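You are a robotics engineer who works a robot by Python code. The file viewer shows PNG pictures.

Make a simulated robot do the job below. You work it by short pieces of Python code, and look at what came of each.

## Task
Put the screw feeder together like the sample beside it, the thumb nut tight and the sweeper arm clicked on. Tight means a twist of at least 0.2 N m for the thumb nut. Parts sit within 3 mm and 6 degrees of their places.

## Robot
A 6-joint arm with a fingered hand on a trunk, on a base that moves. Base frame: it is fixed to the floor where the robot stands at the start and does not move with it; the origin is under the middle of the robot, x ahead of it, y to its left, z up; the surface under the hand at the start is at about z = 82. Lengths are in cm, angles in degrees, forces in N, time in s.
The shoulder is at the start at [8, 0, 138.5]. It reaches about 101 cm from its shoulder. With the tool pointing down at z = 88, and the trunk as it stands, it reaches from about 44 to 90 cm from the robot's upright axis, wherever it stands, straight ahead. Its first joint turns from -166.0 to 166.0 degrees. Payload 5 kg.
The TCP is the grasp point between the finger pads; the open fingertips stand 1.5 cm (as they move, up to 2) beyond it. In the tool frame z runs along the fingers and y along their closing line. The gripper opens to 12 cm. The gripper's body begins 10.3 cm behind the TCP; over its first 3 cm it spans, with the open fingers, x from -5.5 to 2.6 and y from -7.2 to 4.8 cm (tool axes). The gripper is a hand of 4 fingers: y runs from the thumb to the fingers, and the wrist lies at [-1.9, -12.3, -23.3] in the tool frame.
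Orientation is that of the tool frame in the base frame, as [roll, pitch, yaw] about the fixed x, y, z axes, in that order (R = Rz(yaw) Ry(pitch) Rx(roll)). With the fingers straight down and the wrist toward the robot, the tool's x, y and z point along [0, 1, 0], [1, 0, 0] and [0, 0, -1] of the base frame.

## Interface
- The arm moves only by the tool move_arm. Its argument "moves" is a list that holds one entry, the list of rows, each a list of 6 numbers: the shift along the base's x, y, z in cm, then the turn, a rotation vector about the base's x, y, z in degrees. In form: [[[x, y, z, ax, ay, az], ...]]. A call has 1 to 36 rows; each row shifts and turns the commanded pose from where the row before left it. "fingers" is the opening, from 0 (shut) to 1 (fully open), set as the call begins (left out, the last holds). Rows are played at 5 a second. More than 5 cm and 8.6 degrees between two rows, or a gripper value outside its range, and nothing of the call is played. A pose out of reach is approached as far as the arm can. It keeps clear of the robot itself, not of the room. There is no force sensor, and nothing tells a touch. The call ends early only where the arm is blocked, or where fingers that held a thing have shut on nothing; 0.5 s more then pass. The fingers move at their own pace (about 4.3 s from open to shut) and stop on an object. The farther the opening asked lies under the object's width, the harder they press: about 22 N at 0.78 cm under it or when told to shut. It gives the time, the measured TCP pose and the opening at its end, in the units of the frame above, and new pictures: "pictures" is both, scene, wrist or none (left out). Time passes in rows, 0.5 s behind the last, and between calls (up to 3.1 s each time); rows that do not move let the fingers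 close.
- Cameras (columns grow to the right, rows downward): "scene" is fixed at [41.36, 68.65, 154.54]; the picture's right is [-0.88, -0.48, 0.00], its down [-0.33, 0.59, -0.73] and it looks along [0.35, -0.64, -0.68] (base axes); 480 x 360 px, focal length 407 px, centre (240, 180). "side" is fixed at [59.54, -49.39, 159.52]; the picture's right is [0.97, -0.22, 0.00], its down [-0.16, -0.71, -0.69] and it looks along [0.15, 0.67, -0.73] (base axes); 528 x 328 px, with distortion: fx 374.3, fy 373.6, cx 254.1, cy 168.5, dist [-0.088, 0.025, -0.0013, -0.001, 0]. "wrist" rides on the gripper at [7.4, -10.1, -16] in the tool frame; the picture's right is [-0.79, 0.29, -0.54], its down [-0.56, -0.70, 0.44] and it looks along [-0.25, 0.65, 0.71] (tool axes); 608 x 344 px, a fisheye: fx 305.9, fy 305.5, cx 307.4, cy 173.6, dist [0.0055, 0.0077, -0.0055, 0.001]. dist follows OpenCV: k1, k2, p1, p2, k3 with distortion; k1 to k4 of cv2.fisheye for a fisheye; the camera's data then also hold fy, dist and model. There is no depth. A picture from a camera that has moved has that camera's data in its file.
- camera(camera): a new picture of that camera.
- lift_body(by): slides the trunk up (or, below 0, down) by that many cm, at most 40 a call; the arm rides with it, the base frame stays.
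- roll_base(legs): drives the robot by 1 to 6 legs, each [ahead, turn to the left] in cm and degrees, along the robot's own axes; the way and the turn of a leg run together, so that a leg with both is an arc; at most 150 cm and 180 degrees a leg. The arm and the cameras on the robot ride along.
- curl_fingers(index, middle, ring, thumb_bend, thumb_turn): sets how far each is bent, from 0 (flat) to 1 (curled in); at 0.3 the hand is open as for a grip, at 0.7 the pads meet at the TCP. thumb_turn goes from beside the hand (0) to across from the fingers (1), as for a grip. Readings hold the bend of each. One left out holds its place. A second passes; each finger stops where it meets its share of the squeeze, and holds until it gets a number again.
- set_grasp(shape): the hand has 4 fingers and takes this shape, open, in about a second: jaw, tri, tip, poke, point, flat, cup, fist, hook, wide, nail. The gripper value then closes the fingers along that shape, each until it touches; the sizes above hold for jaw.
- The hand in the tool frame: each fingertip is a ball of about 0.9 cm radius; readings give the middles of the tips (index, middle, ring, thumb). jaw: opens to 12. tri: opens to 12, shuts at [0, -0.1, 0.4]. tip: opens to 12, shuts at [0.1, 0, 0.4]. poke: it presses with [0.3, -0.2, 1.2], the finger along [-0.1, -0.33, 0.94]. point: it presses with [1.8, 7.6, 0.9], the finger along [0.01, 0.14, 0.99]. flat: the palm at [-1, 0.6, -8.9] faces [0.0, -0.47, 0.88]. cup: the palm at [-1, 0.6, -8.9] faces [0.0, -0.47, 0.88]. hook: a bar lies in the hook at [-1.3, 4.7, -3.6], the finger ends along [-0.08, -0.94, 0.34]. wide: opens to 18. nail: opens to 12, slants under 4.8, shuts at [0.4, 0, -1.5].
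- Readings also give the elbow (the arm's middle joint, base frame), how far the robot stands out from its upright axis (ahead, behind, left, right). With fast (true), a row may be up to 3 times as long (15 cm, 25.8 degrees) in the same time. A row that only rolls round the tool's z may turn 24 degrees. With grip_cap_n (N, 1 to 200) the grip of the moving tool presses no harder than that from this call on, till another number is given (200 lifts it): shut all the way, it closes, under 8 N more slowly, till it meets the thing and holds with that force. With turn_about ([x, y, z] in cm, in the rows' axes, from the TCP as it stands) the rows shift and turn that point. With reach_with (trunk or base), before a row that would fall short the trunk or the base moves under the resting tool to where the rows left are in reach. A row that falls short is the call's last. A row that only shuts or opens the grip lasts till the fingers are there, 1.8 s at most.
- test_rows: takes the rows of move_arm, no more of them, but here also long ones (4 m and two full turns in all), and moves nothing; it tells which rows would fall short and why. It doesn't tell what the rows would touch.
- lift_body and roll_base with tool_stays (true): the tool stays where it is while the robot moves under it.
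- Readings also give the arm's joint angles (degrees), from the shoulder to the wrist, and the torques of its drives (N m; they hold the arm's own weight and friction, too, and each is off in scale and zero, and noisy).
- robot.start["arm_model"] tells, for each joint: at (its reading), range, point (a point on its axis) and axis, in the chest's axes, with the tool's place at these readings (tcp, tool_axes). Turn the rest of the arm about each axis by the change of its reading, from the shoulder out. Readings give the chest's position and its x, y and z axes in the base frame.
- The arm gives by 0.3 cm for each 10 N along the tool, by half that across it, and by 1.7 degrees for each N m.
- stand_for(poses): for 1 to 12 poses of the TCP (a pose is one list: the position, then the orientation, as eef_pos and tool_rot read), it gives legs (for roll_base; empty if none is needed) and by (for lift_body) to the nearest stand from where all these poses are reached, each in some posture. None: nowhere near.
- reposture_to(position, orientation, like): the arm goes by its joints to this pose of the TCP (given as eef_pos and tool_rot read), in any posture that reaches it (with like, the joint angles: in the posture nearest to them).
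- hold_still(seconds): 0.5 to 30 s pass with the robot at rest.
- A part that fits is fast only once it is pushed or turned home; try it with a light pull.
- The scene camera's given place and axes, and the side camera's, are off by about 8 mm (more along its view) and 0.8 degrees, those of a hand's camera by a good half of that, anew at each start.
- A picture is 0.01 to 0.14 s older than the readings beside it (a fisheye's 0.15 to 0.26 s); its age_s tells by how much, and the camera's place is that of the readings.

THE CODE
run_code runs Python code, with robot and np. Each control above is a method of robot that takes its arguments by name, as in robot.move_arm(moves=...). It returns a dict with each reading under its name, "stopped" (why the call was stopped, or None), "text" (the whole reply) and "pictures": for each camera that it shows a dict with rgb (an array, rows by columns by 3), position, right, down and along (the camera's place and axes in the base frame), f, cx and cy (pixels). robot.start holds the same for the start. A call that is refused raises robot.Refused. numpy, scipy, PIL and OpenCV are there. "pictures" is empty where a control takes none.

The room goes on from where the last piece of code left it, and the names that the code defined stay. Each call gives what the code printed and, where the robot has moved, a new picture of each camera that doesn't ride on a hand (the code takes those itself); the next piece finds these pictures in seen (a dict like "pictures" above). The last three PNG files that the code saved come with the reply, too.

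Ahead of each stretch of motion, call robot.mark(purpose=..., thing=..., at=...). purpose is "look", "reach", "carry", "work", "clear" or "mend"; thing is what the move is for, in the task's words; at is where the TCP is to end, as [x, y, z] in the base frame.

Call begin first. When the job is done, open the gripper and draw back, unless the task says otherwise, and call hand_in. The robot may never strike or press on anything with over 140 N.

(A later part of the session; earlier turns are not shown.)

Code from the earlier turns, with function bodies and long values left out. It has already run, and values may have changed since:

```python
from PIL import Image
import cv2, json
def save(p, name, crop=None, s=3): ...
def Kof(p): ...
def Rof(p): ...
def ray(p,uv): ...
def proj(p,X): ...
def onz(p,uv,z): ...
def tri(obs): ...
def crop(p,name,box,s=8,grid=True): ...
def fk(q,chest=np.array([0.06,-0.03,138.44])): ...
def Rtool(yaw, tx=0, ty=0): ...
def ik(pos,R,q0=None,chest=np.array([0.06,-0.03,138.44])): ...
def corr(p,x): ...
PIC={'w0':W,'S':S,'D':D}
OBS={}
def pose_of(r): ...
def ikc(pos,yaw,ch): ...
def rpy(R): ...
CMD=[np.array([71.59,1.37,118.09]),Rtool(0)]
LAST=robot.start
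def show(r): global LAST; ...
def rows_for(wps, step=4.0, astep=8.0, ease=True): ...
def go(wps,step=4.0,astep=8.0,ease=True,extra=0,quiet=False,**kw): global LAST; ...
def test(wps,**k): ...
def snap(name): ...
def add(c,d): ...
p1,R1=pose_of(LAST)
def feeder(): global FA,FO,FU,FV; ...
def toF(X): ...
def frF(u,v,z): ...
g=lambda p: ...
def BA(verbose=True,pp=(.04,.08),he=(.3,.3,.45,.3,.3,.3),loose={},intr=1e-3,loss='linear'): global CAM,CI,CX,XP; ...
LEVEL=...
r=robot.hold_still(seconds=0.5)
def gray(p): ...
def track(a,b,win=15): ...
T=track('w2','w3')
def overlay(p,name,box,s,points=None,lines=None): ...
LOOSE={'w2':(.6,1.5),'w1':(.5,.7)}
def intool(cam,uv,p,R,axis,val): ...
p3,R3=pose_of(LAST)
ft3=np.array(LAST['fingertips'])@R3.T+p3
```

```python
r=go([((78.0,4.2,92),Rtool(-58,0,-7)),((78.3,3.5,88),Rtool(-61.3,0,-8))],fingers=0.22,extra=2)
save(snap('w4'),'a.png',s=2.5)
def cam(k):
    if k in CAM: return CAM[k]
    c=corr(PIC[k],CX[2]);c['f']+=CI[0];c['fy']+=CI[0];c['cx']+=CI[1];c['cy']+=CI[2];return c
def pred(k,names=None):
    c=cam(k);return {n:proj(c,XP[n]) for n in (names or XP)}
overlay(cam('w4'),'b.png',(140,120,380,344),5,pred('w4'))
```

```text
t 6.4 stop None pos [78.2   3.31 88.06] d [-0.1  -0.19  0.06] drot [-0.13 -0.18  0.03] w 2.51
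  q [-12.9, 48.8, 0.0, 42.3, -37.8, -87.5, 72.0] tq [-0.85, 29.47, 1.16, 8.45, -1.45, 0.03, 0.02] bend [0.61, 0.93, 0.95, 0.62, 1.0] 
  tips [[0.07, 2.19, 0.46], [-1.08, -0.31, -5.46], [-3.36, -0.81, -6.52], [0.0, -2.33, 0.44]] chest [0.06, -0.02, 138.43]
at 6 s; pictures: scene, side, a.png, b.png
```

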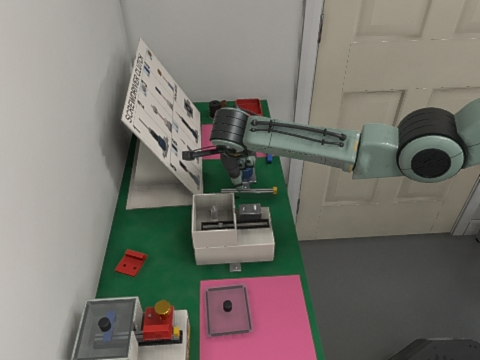

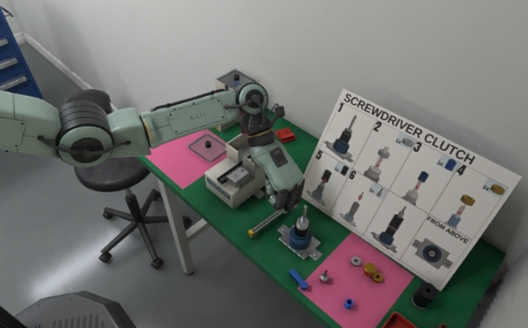

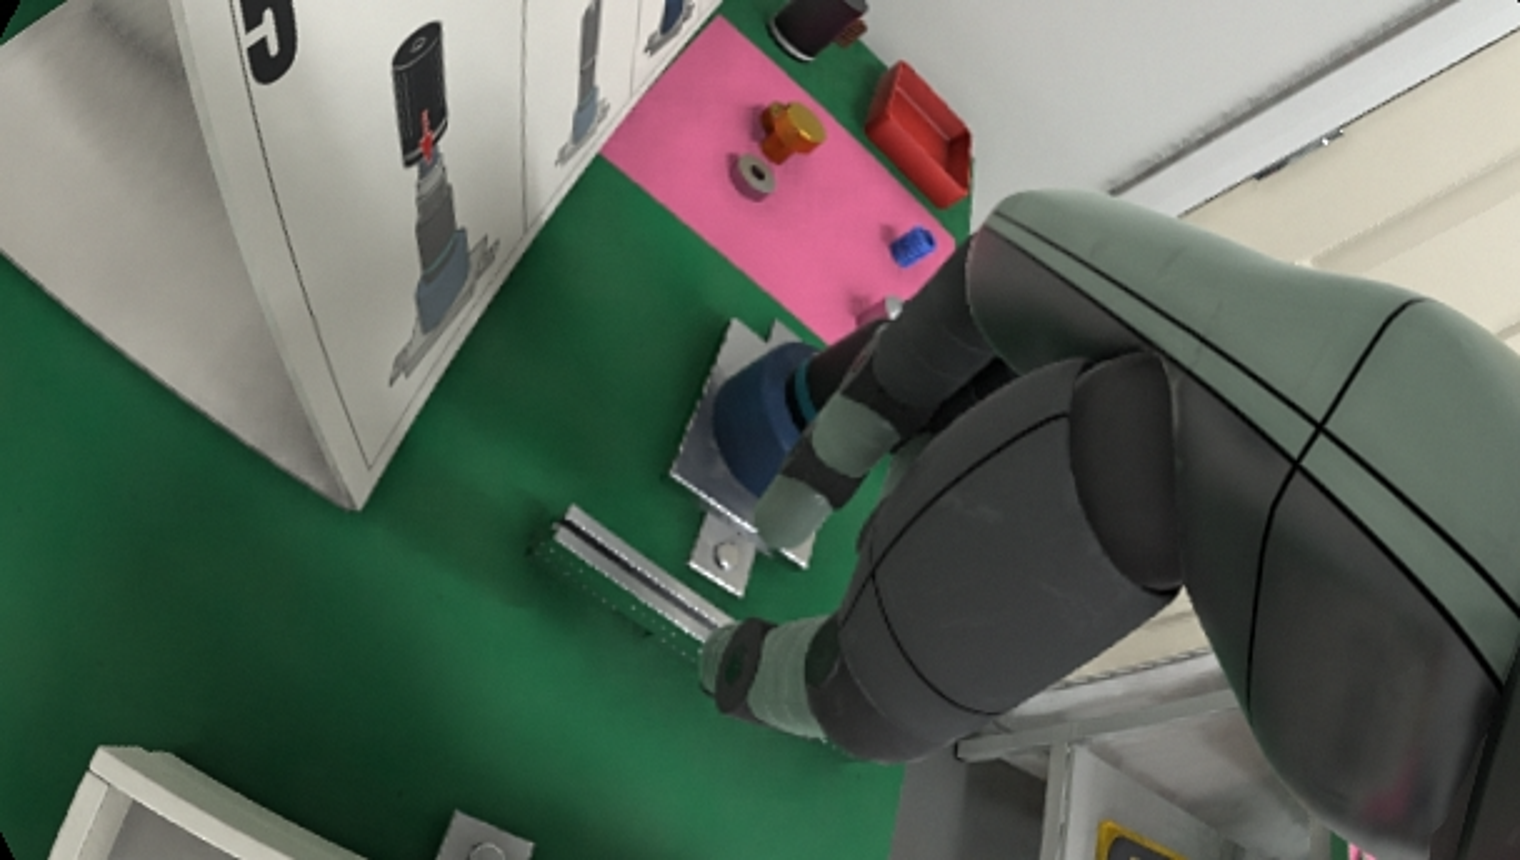

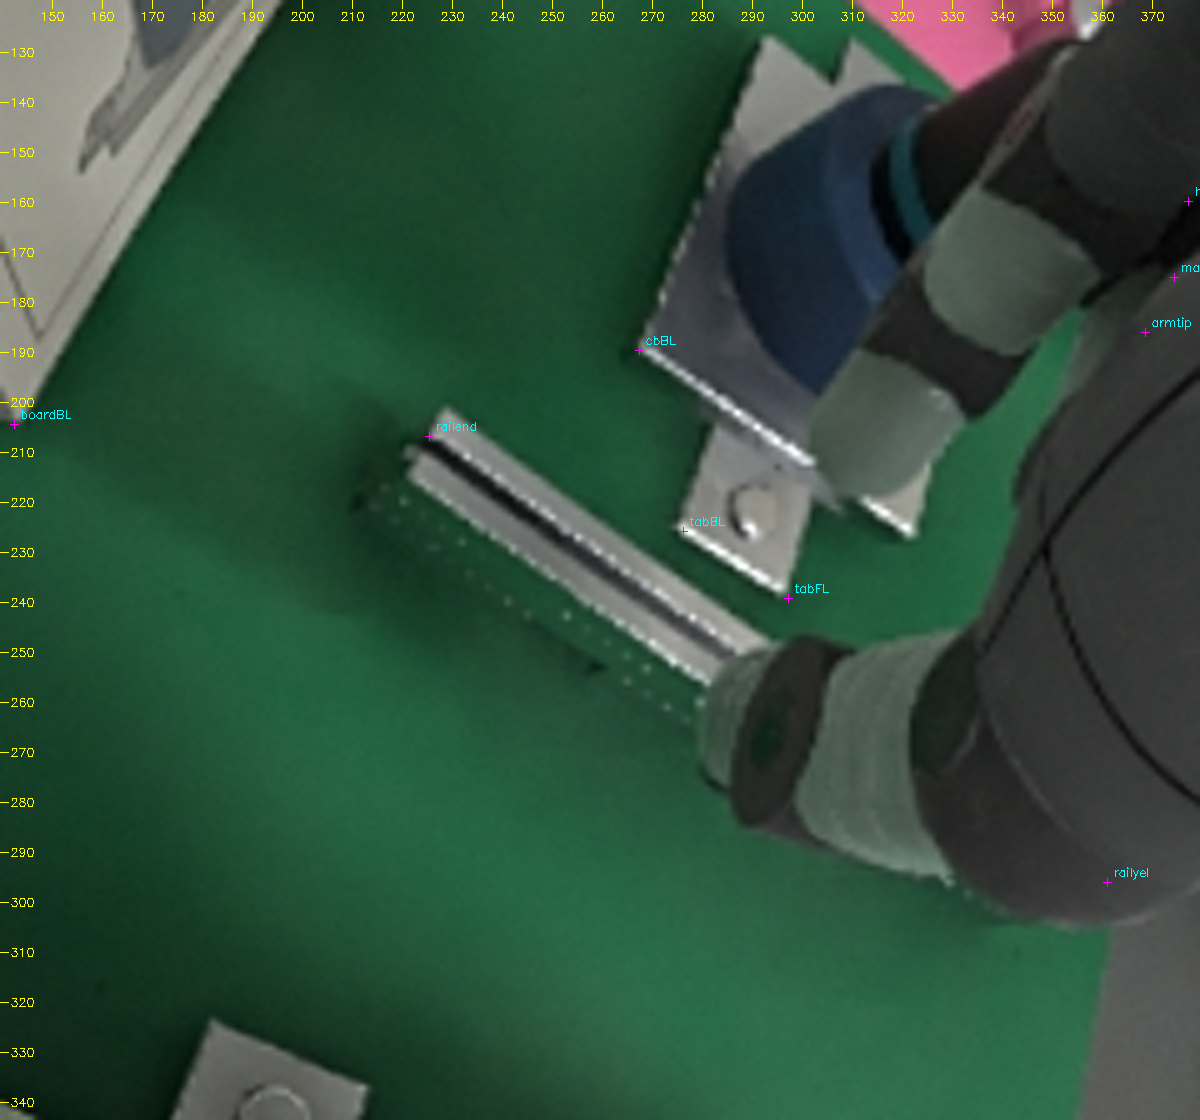

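```python
overlay(cam('w4'),'a.png',(230,0,390,110),8,pred('w4'))
overlay(cam('w4'),'b.png',(10,280,100,344),10,pred('w4'))
crop(seen['side'],'c.png',(190,60,275,135),13)
```

```text
at 6 s; pictures: a.png, b.png, c.png
```

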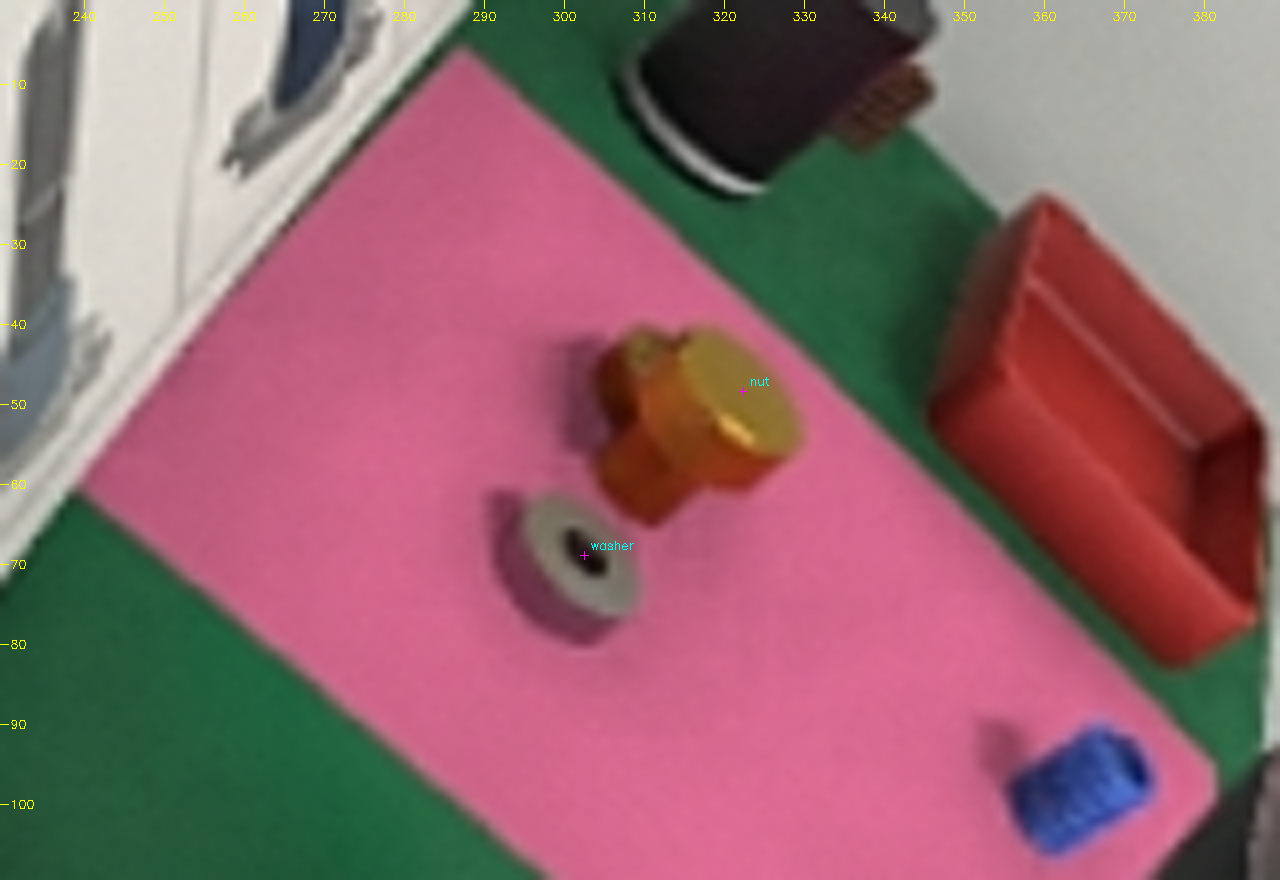

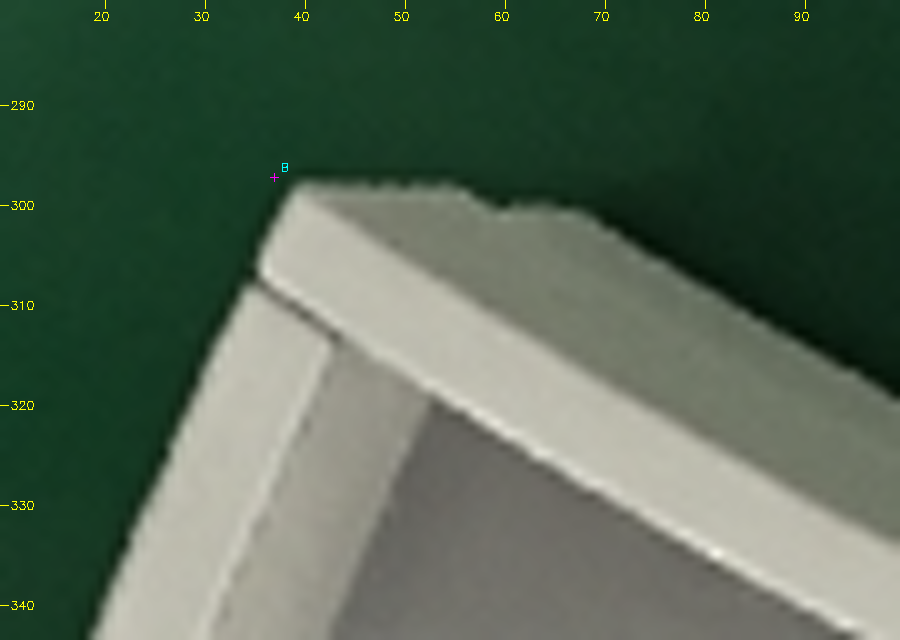

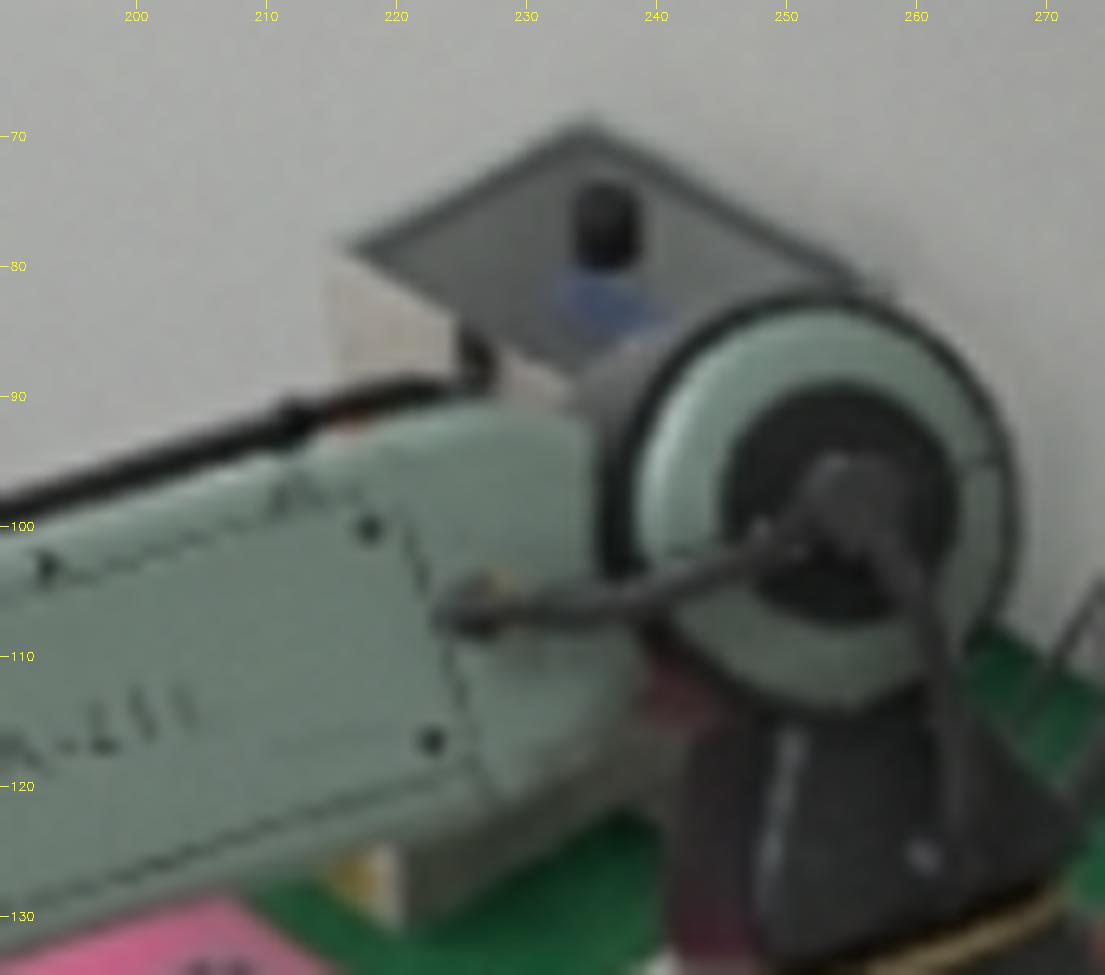

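```python
add('w4',{'B':(39,297.8),'nut':(322.2,48.7),'washer':(302.6,68.7),'railend':(224.3,205.8),'cbBL':(267.2,189.3),'tabBL':(274.8,225.5),'tabFL':(296.5,238.7),'boardBL':(143,204.5),'mat3':(287.3,5.1),'mat4':(383,96.5)})
add('D',{'mat3':(414,275.7)});add('S',{'mat4':(267.3,121.3)})
LEVEL[4]+=['mat3','mat4']
BA(False,loose=LOOSE,intr=2);feeder();print(XP['A'],XP['railend'],XP['railyel'],XP['mat2'],toF(XP['A'])-toF(XP['F']))
BA(True,loose=LOOSE);feeder();print(XP['A'],XP['railend'],XP['railyel'],XP['mat2'],toF(XP['A'])-toF(XP['F']))
for k in 'A B C D E F slotL slotR chBL chBR chFL chFR key post spacer pin stud blkFL blkFR blkBL blkBR'.split(): print(k,toF(XP[k]))
def ortho(c,name,O,ang,z,ur,vr,s=60,lines=None):
    a=np.radians(ang);U=np.array([np.cos(a),np.sin(a),0]);V=np.array([-np.sin(a),np.cos(a),0])
    us=np.arange(ur[0],ur[1],1/s);vs=np.arange(vr[1],vr[0],-1/s);uu,vv=np.meshgrid(us,vs)
    X=np.array([O[0],O[1],z])+uu[...,None]*U+vv[...,None]*V
    m=proj(c,X.reshape(-1,3)).reshape(uu.shape+(2,)).astype(np.float32)
    im=cv2.remap(np.asarray(c['rgb']).astype(np.uint8),m[...,0],m[...,1],cv2.INTER_CUBIC)
    f=lambda u,v:(int(round((u-ur[0])*s)),int(round((vr[1]-v)*s)))
    for u in range(int(np.ceil(ur[0])),int(ur[1])+1):
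        cv2.putText(im,str(u),(f(u,0)[0]-5,12),0,0.4,(255,255,0),1)
        for v in range(int(np.ceil(vr[0])),int(vr[1])+1): cv2.drawMarker(im,f(u,v),(255,0,255) if (u or v) else (0,255,255),cv2.MARKER_CROSS,7,1)
    for v in range(int(np.ceil(vr[0])),int(vr[1])+1): cv2.putText(im,str(v),(2,f(0,v)[1]+4),0,0.4,(255,255,0),1)
    if name: Image.fromarray(im).save(name)
    return im
d=XP['railend']-XP['railyel'];RA=np.degrees(np.arctan2(d[1],d[0]));print(RA,np.linalg.norm(d[:2]))
Image.fromarray(np.vstack([ortho(cam(k),None,XP['railend'],RA,XP['railend'][2],(-15,1.5),(-1.5,2.5),70) for k in ['w0','w1','w3','w4']])).save('a.png')
Image.fromarray(np.vstack([ortho(cam(k),None,FO,FA,XP['chBL'][2],(-8.5,8.5),(-2,2),70) for k in ['w0','w1','w3']])).save('b.png')
```

```text
cost 133.25361294914762 240
[[-0.45 -0.4  -0.27  0.86 -0.13  0.28]
 [ 0.45 -0.21 -0.47 -0.17  0.01 -0.31]
 [ 0.03  0.48  0.77 -0.22 -0.08  0.14]] [-0.17  0.32  0.09] 
sd [0.13 0.12 0.16 0.22 0.23 0.18 0.89 1.26 1.23]
w0 [ 0.   -0.02 -0.    0.01  0.01  0.  ]
w1 [-0.11  0.02 -0.03  0.03 -0.01  0.21]
w2 [ 0.56  0.45 -0.37  1.21 -0.67 -1.18]
w3 [-0.01  0.04  0.03 -0.01 -0.03  0.  ]
w4 [ 0.   -0.01 -0.01 -0.02  0.02  0.01]
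ang 32.54509047669349 32.580992780291425
FO [71.66 17.33  0.  ]
[76.21 26.68 93.31] [82.38  5.66 84.47] [70.43 -0.81 85.11] [55.65 18.39 82.36] [16.76 10.82  5.12]
cost 133.37717936788883 240
[[-0.46 -0.41 -0.24  0.85 -0.13  0.29]
 [ 0.44 -0.22 -0.44 -0.18  0.02 -0.31]
 [ 0.03  0.47  0.76 -0.21 -0.14  0.15]] [-0.  0.  0.] 
sd [0.13 0.11 0.14 0.15 0.13 0.17 0.   0.   0.  ]
w0 [ 0.   -0.02 -0.    0.01  0.    0.  ]
w1 [-0.1   0.01 -0.03  0.03 -0.01  0.21]
w2 [ 0.56  0.45 -0.37  1.21 -0.67 -1.17]
w3 [-0.01  0.04  0.03 -0.01 -0.03  0.  ]
w4 [ 0.   -0.01 -0.01 -0.01  0.02  0.01]
A [76.22 26.67 93.32] {'w0': (0.0, -0.5), 'S': (0.1, 0.3), 'D': (-0.0, -0.1), 'w1': (0.1, -0.0), 'w2': (0.0, 0.0), 'w3': (0.2, 0.1)}
B [82.08 17.52 93.33] {'w0': (0.0, 0.1), 'S': (-0.1, 0.4), 'D': (0.1, -0.1), 'w1': (-0.1, -0.2), 'w2': (0.2, 0.2), 'w3': (0.1, 0.2), 'w4': (-0.1, -0.1)}
C [74.54 12.73 93.31] {'w0': (0.3, 0.3), 'S': (-0.1, -0.1), 'D': (0.0, -0.5), 'w1': (-0.0, -0.3), 'w2': (0.0, 0.2), 'w3': (-0.0, 0.1)}
D [68.73 21.86 93.3 ] {'w0': (-0.2, 0.2), 'S': (0.3, -0.7), 'D': (-0.2, 0.1), 'w1': (-0.1, -0.3)}
E [62.1  17.61 88.21] {'w0': (-0.1, 0.5), 'S': (0.1, 0.1), 'D': (-0.2, 0.0), 'w1': (0.1, -0.5)}
F [67.91  8.54 88.2 ] {'w0': (-0.0, 1.1), 'S': (-0.6, -0.0), 'D': (-0.2, -0.6), 'w1': (0.1, -0.5)}
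railend [82.39  5.66 84.48] {'w0': (0.2, -0.3), 'S': (-0.1, 0.3), 'D': (0.1, 0.4), 'w1': (0.4, -0.1), 'w2': (-0.2, -0.1), 'w3': (-0.3, -0.2), 'w4': (0.2, 0.3)}
railyel [70.45 -0.81 85.11] {'w0': (-0.1, 0.2), 'S': (-0.1, -0.3), 'D': (0.5, -0.2), 'w1': (0.3, 0.3), 'w2': (-0.1, 0.0), 'w3': (-0.3, 0.1)}
nut [ 94.35 -16.21  84.94] {'w0': (-0.3, -0.1), 'S': (0.3, -0.3), 'D': (0.2, 0.1), 'w4': (-0.0, -0.0)}
washer [ 92.72 -12.81  83.08] {'w0': (0.4, -0.1), 'S': (0.0, 0.1), 'D': (0.0, -0.2), 'w4': (-0.1, 0.2)}
lidknob [64.81 32.73 84.56] {'w0': (-0.0, -0.2), 'S': (0.2, 0.0), 'D': (0.1, 0.1)}
spindle [81.51 -4.6  96.6 ] {'w0': (-0.3, -0.1), 'S': (-0.1, -0.5), 'D': (-0.1, 0.3)}
matc [ 77.55 -15.98  82.36] {'S': (0.0, 0.1), 'D': (0.0, 0.0)}
hub [ 79.07 -16.12  83.7 ] {'S': (0.2, 0.1), 'D': (0.1, -0.1)}
armtip [ 77.2  -11.97  83.52] {'S': (0.2, 0.1), 'D': (0.2, -0.1)}
mat2 [55.67 18.39 82.36] {'S': (-0.9, -0.1), 'D': (-0.3, 0.3), 'w0': (-0.2, 0.4)}
h1 [89.6  34.35 82.98] {'w0': (0.1, 0.2), 'S': (0.1, -0.0), 'D': (0.3, -0.0), 'w1': (-0.2, -0.1)}
h2 [87.15 33.88 82.98] {'w0': (0.0, 0.1), 'S': (0.1, 0.1), 'D': (-0.1, 0.1), 'w1': (-0.0, -0.2)}
boardTL [ 97.61  18.59 108.47] {'w0': (-0.4, 0.2), 'S': (-0.2, -0.6), 'D': (0.1, 0.2)}
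boardBL [84.97 10.21 82.87] {'w0': (0.0, 0.1), 'D': (-0.3, 0.0), 'w2': (0.1, -0.1), 'w1': (-0.6, 0.1), 'w3': (0.4, -0.1), 'w4': (-0.1, -0.1)}
blkFR [69.08 10.56 90.57] {'w0': (-0.1, -0.2), 'S': (-0.3, 0.2), 'D': (-0.2, 0.2), 'w1': (0.1, 0.1), 'w2': (0.1, 0.0)}
blkFL [67.48 13.   90.56] {'w0': (0.1, -0.1), 'S': (0.2, -0.4), 'D': (0.0, 0.3), 'w1': (-0.2, -0.1)}
blkBR [73.   13.01 90.57] {'w0': (0.0, -0.1), 'S': (0.3, 0.3), 'D': (-0.1, 0.2), 'w1': (0.3, 0.2), 'w2': (0.0, -0.0), 'w3': (-0.3, -0.1)}
blkBL [71.48 15.52 90.55] {'w0': (0.1, -0.1), 'S': (0.2, -0.1), 'D': (0.0, -0.1), 'w1': (-0.0, -0.5), 'w2': (0.1, 0.0), 'w3': (0.0, 0.3)}
key [74.26 19.01 89.1 ] {'w0': (-0.1, -0.4), 'S': (0.6, 0.4), 'w1': (0.1, -0.2), 'w2': (0.0, 0.1), 'w3': (0.1, -0.1)}
post [77.06 17.22 91.59] {'w0': (-0.1, -0.8), 'S': (0.0, 0.1), 'w1': (0.1, 0.5), 'w2': (-0.1, -0.0), 'w3': (0.1, -0.0)}
stud [69.42 12.61 91.74] {'w0': (0.6, 0.0), 'S': (-0.5, 0.1), 'w1': (-0.3, -0.2), 'w2': (0.1, 0.3)}
chBR [78.47 20.44 88.91] {'w0': (0.5, 0.2), 'S': (-0.0, 0.5), 'D': (0.2, 0.3), 'w1': (-0.1, 0.1), 'w2': (0.0, -0.0), 'w3': (-0.3, 0.0)}
chFL [64.88 14.23 88.88] {'w0': (-0.1, -0.3), 'S': (0.2, -0.2), 'D': (-0.1, -0.6), 'w1': (0.2, 0.2)}
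pin [71.51 13.92 91.35] {'w1': (-0.3, 0.1), 'w2': (0.2, -0.1)}
chBL [77.36 22.17 88.89] {'w1': (0.2, 0.2), 'w0': (0.2, 0.0), 'w2': (-0.2, -0.0), 'w3': (-0.1, 0.0)}
chFR [66.   12.45 88.89] {'w1': (0.2, 0.3), 'w0': (-0.2, -0.5)}
slotL [71.19 18.03 93.32] {'w1': (-0.0, 0.5), 'w0': (-0.4, -0.0), 'w2': (-0.0, -0.2), 'w3': (0.0, -0.2)}
slotR [72.11 16.62 93.31] {'w1': (0.1, 0.2), 'w0': (0.0, -0.2), 'w2': (-0.2, -0.3), 'w3': (0.1, 0.3)}
spacer [77.05 17.2  90.48] {'w2': (-0.2, 0.1), 'w1': (-0.1, 0.0), 'w3': (0.3, -0.1)}
tabBL [79.24  1.23 82.59] {'w2': (-0.2, -0.0), 'w1': (-0.1, 0.2), 'w3': (-0.2, 0.0), 'w4': (0.2, -0.2)}
tabFL [77.29 -0.02 82.61] {'w2': (0.1, -0.1), 'w1': (0.0, 0.0), 'w4': (-0.0, 0.1)}
cbBL [82.09  0.48 83.04] {'w2': (0.1, -0.1), 'w1': (0.0, -0.0), 'w3': (-0.0, -0.0), 'w4': (-0.1, 0.1)}
mat3 [104.63 -19.43  82.36] {'w4': (0.1, -0.2), 'D': (-0.1, 0.0)}
mat4 [ 86.84 -30.86  82.36] {'w4': (-0.1, -0.1), 'S': (0.2, 0.1)}
ang 32.543957023652645 32.583341962658
FO [71.68 17.32  0.  ]
[76.22 26.67 93.32] [82.39  5.66 84.48] [70.45 -0.81 85.11] [55.67 18.39 82.36] [16.76 10.81  5.12]
A [ 8.86  5.44 93.32]
B [ 8.87 -5.43 93.33]
C [-0.06 -5.41 93.31]
D [-0.04  5.41 93.3 ]
E [-7.92  5.4  88.21]
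F [-7.9  -5.38 88.2 ]
slotL [-0.03  0.85 93.32]
slotR [-0.01 -0.83 93.31]
chBL [ 7.4   1.03 88.89]
chBR [ 7.4  -1.03 88.91]
chFL [-7.4   1.05 88.88]
chFR [-7.41 -1.05 88.89]
key [ 3.08  0.03 89.1 ]
post [ 4.48 -2.98 91.59]
spacer [ 4.46 -2.99 90.48]
pin [-1.97 -2.78 91.35]
stud [-4.44 -2.76 91.74]
blkFL [-5.86 -1.39 90.56]
blkFR [-5.83 -4.3  90.57]
blkBL [-1.13 -1.42 90.55]
blkBR [-1.21 -4.34 90.57]
28.44915631796076 13.586657667689616
at 6 s; pictures: a.png, b.png
```

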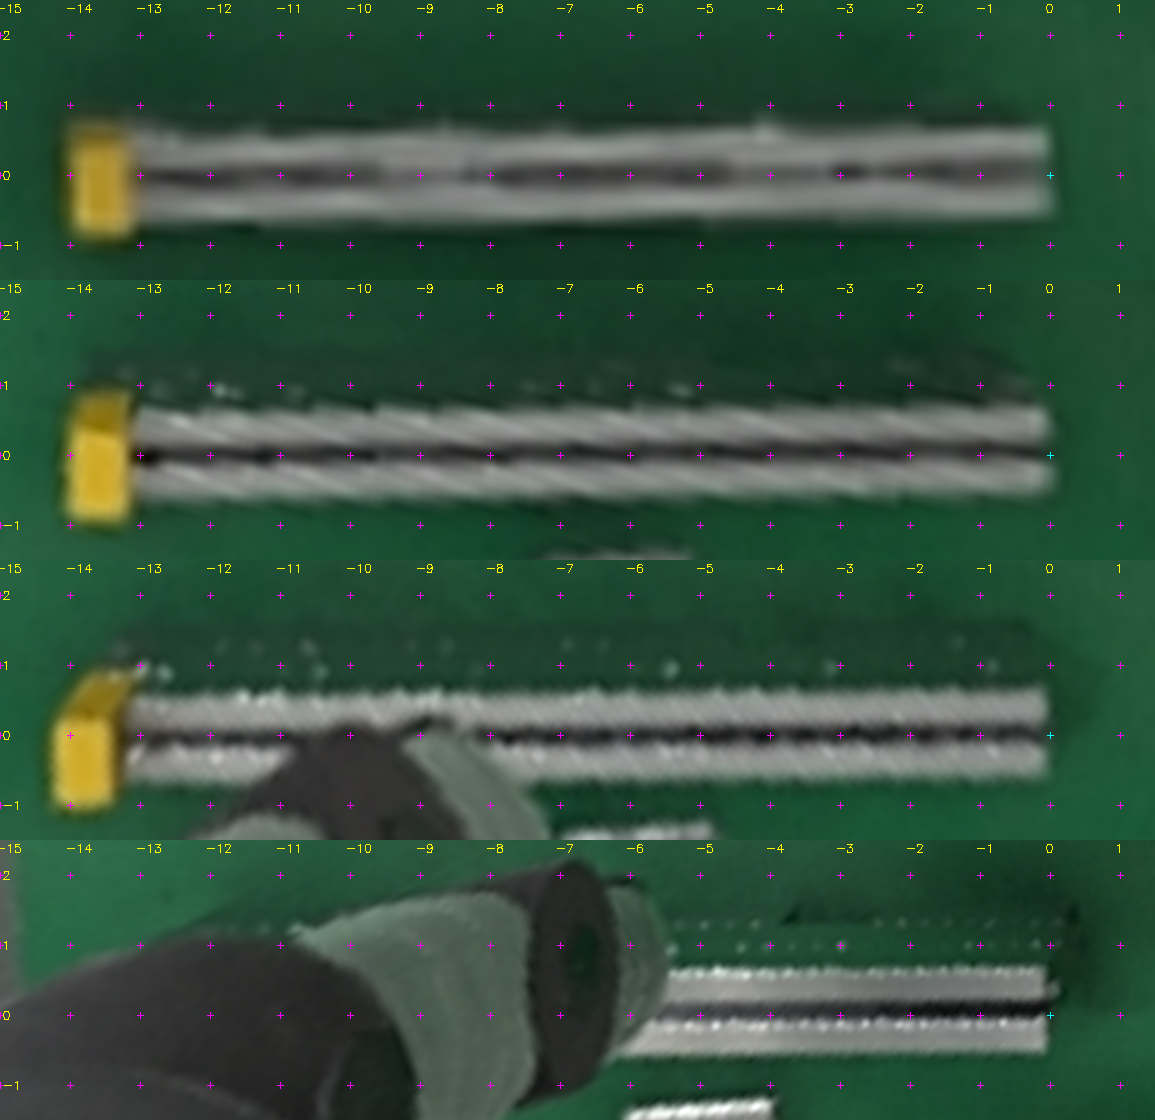

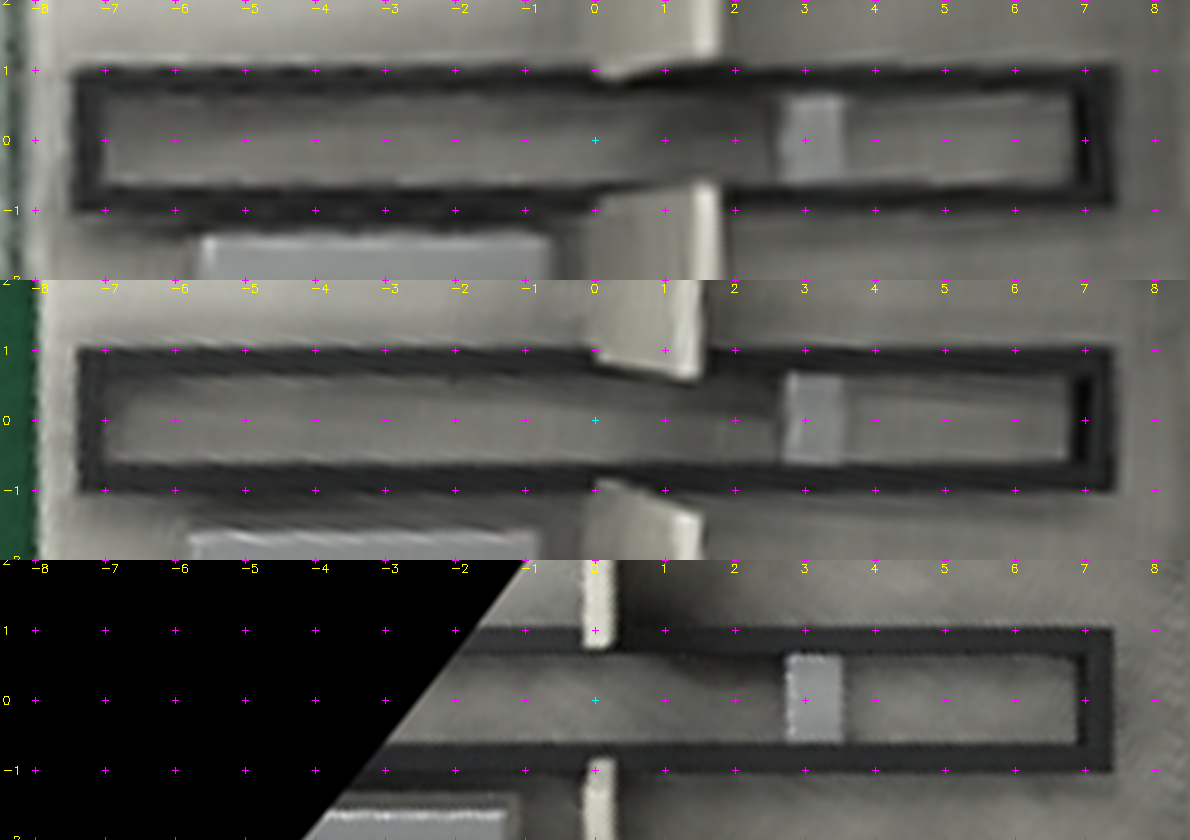

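```python
a=np.radians(RA);RU=np.array([np.cos(a),np.sin(a),0]);RV=np.array([-np.sin(a),np.cos(a),0])
G=XP['railend']+(-7.0+2.3)*RU+0.03*RV;G[2]=84.35
print(G)
robot.mark(purpose='reach',thing='rail',at=G.tolist())
r=go([(G+[0.05,0.08,0],Rtool(RA-90,0,-8))],step=1.5,fingers=0.17,extra=2)
snap('w5')
overlay(cam('w5'),'a.png',(160,120,400,344),5,pred('w5'))
```

```text
[78.25  3.45 84.35]
t 7.6 stop None pos [78.35  3.45 84.36] d [ 0.05 -0.08  0.01] drot [-0.13 -0.18  0.28] w 1.82
  q [-12.9, 50.6, 0.0, 32.4, -38.3, -81.2, 76.9] tq [-0.19, 29.39, 0.5, 7.86, -1.33, -0.15, 0.03] bend [0.62, 0.93, 0.95, 0.64, 1.0] 
  tips [[0.08, 1.91, 0.5], [-1.08, -0.35, -5.6], [-3.16, -0.8, -6.51], [0.04, -2.06, 0.41]] chest [0.07, -0.02, 138.43]
at 8 s; pictures: scene, side, a.png
```

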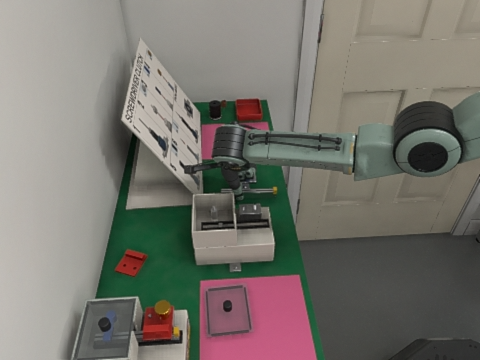

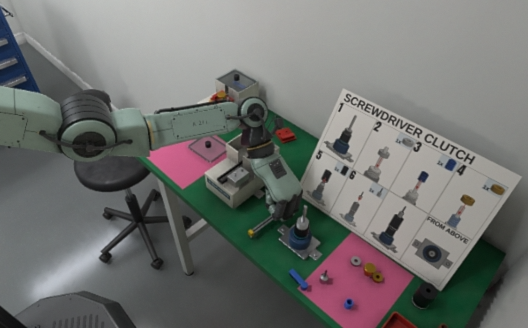

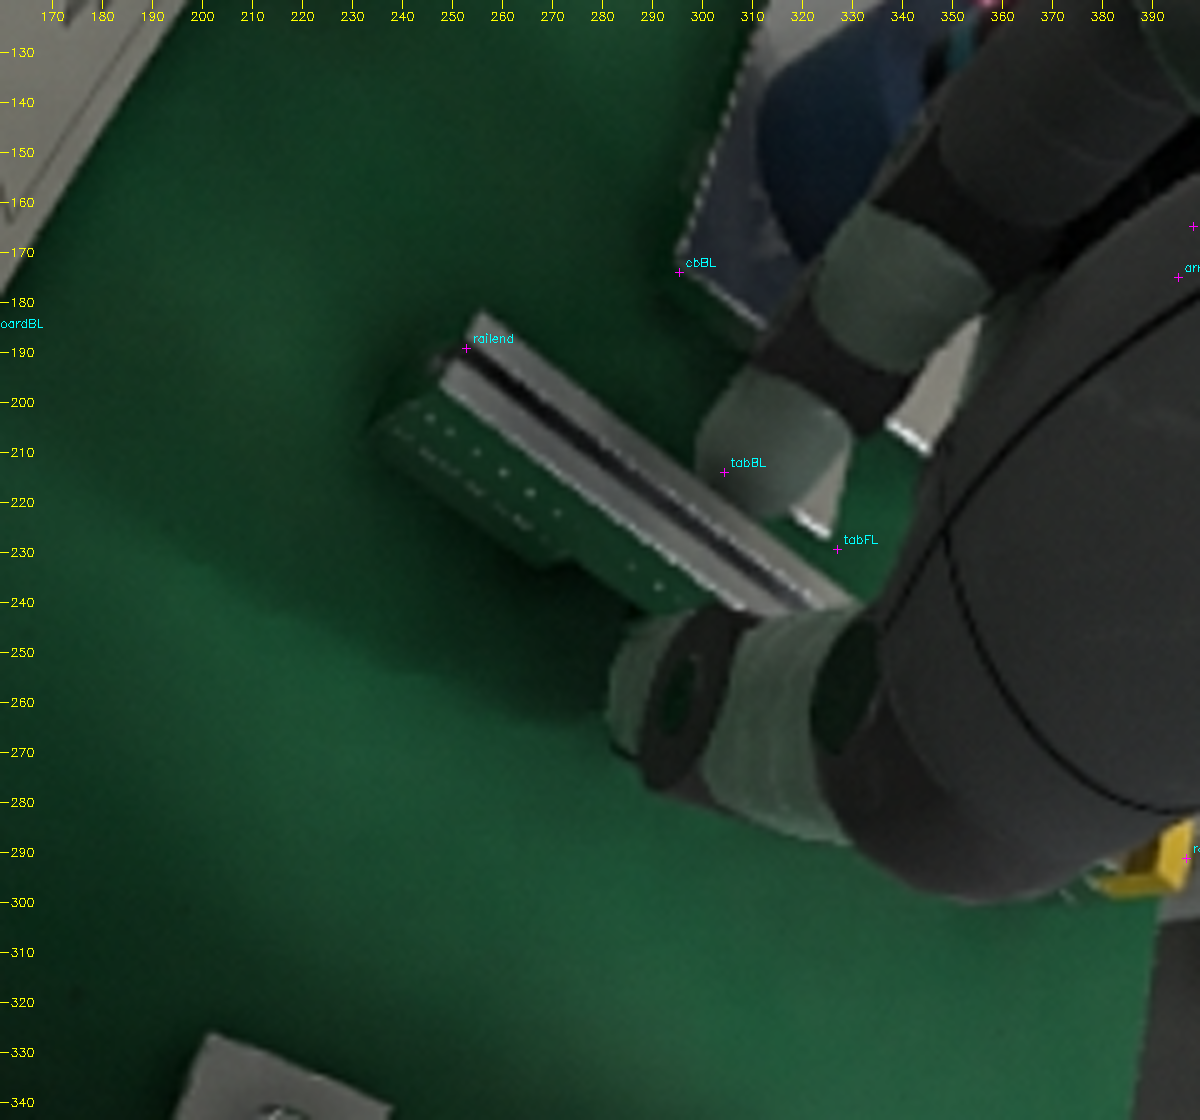

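```python
def grip(f,n=2,**kw):
    r=robot.move_arm(moves=[[[0.]*6]*n],fingers=f,**kw);show(r);return r
r=grip(0,3)
snap('w6')
overlay(cam('w6'),'a.png',(200,140,440,344),5,pred('w6'))
```

```text
t 9.3 stop None pos [78.31  3.45 84.33] d [ 0.01 -0.08 -0.02] drot [-0.13 -0.18  0.08] w 0.7
  q [-12.9, 50.6, 0.0, 32.4, -38.3, -81.2, 77.0] tq [0.04, 31.92, 0.73, 8.21, -1.56, 0.11, 0.08] bend [0.67, 0.99, 1.0, 0.67, 1.0] 
  tips [[0.33, 1.2, 0.58], [-1.09, -0.51, -6.7], [-3.22, -0.66, -7.41], [0.09, -1.26, 0.3]] chest [0.07, -0.02, 138.43]
at 9 s; pictures: scene, side, a.png
```

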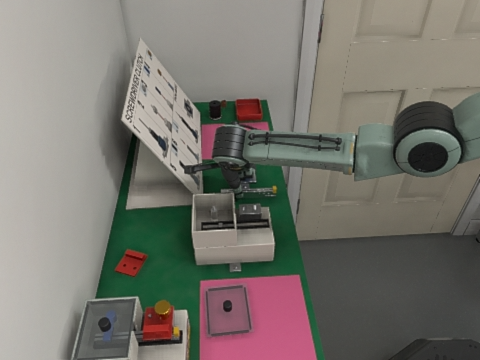

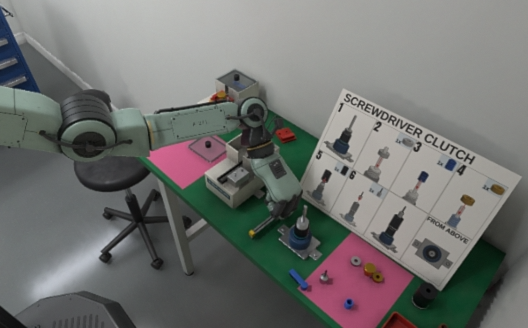

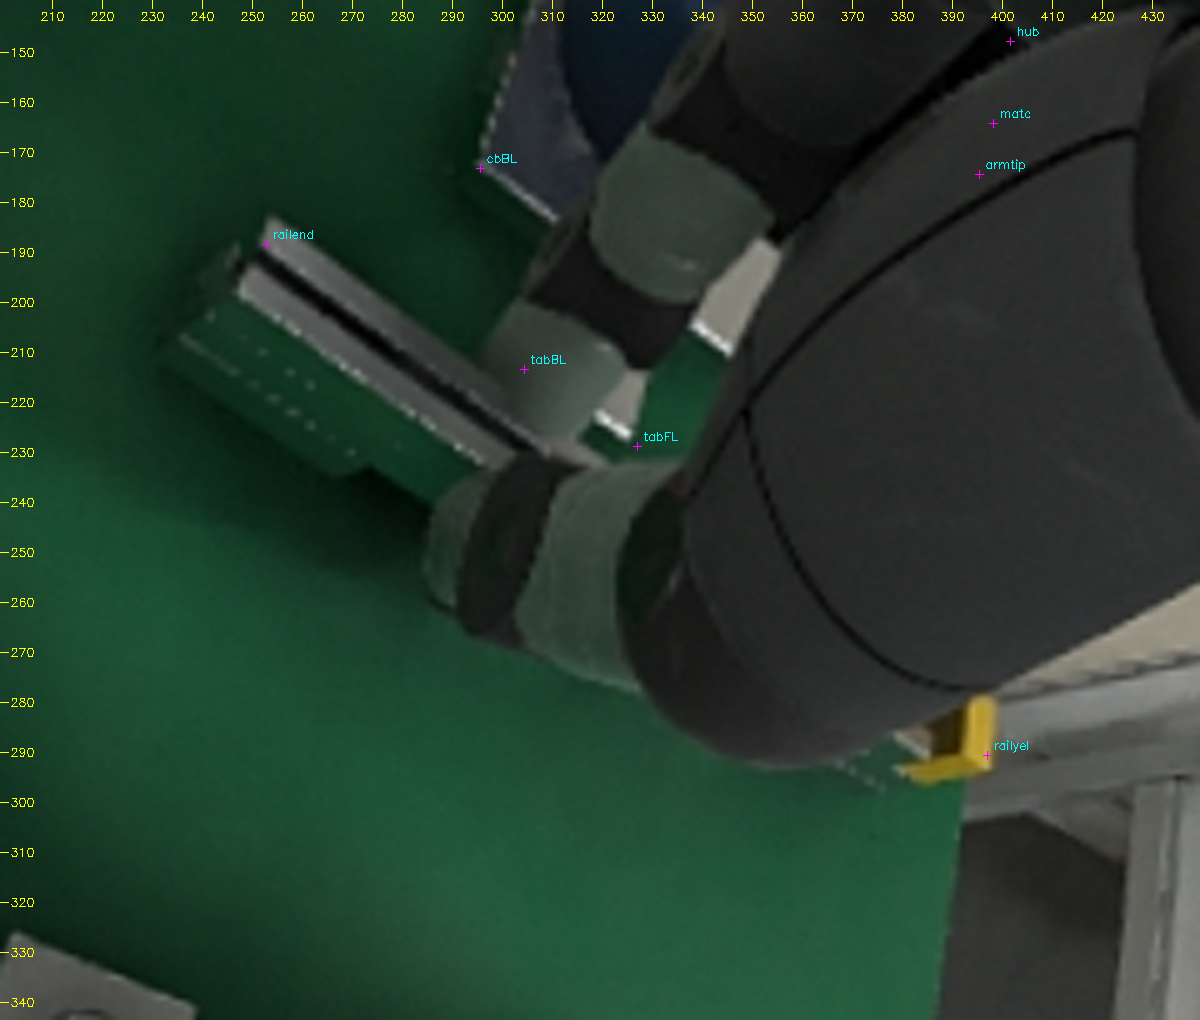

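```python
robot.mark(purpose='carry',thing='rail',at=frF(2.3,0,90.3).tolist())
r=go([(CMD[0]+[0,0,3],CMD[1]),(np.array([77.3,6.5,97.5]),Rtool(-61,0,-8))],step=2.5,extra=2)
snap('w7')
overlay(cam('w7'),'a.png',(200,140,440,344),5,pred('w7'))
overlay(cam('w7'),'b.png',(0,140,240,344),5,pred('w7'))
crop(seen['side'],'c.png',(215,130,315,220),10)
```

```text
t 11.6 stop None pos [77.23  6.34 97.57] d [-0.07 -0.16  0.07] drot [-0.08 -0.27  0.13] w 0.65
  q [-15.5, 48.7, 0.0, 58.5, -38.7, -101.3, 63.8] tq [-0.59, 31.23, 0.89, 8.6, -1.69, 0.25, 0.03] bend [0.68, 1.0, 1.0, 0.67, 1.0] 
  tips [[0.42, 1.11, 0.46], [-1.16, -0.29, -6.91], [-3.29, -0.45, -7.78], [0.09, -1.26, 0.3]] chest [0.1, -0.02, 138.44]
at 12 s; pictures: scene, side, a.png, b.png, c.png
```

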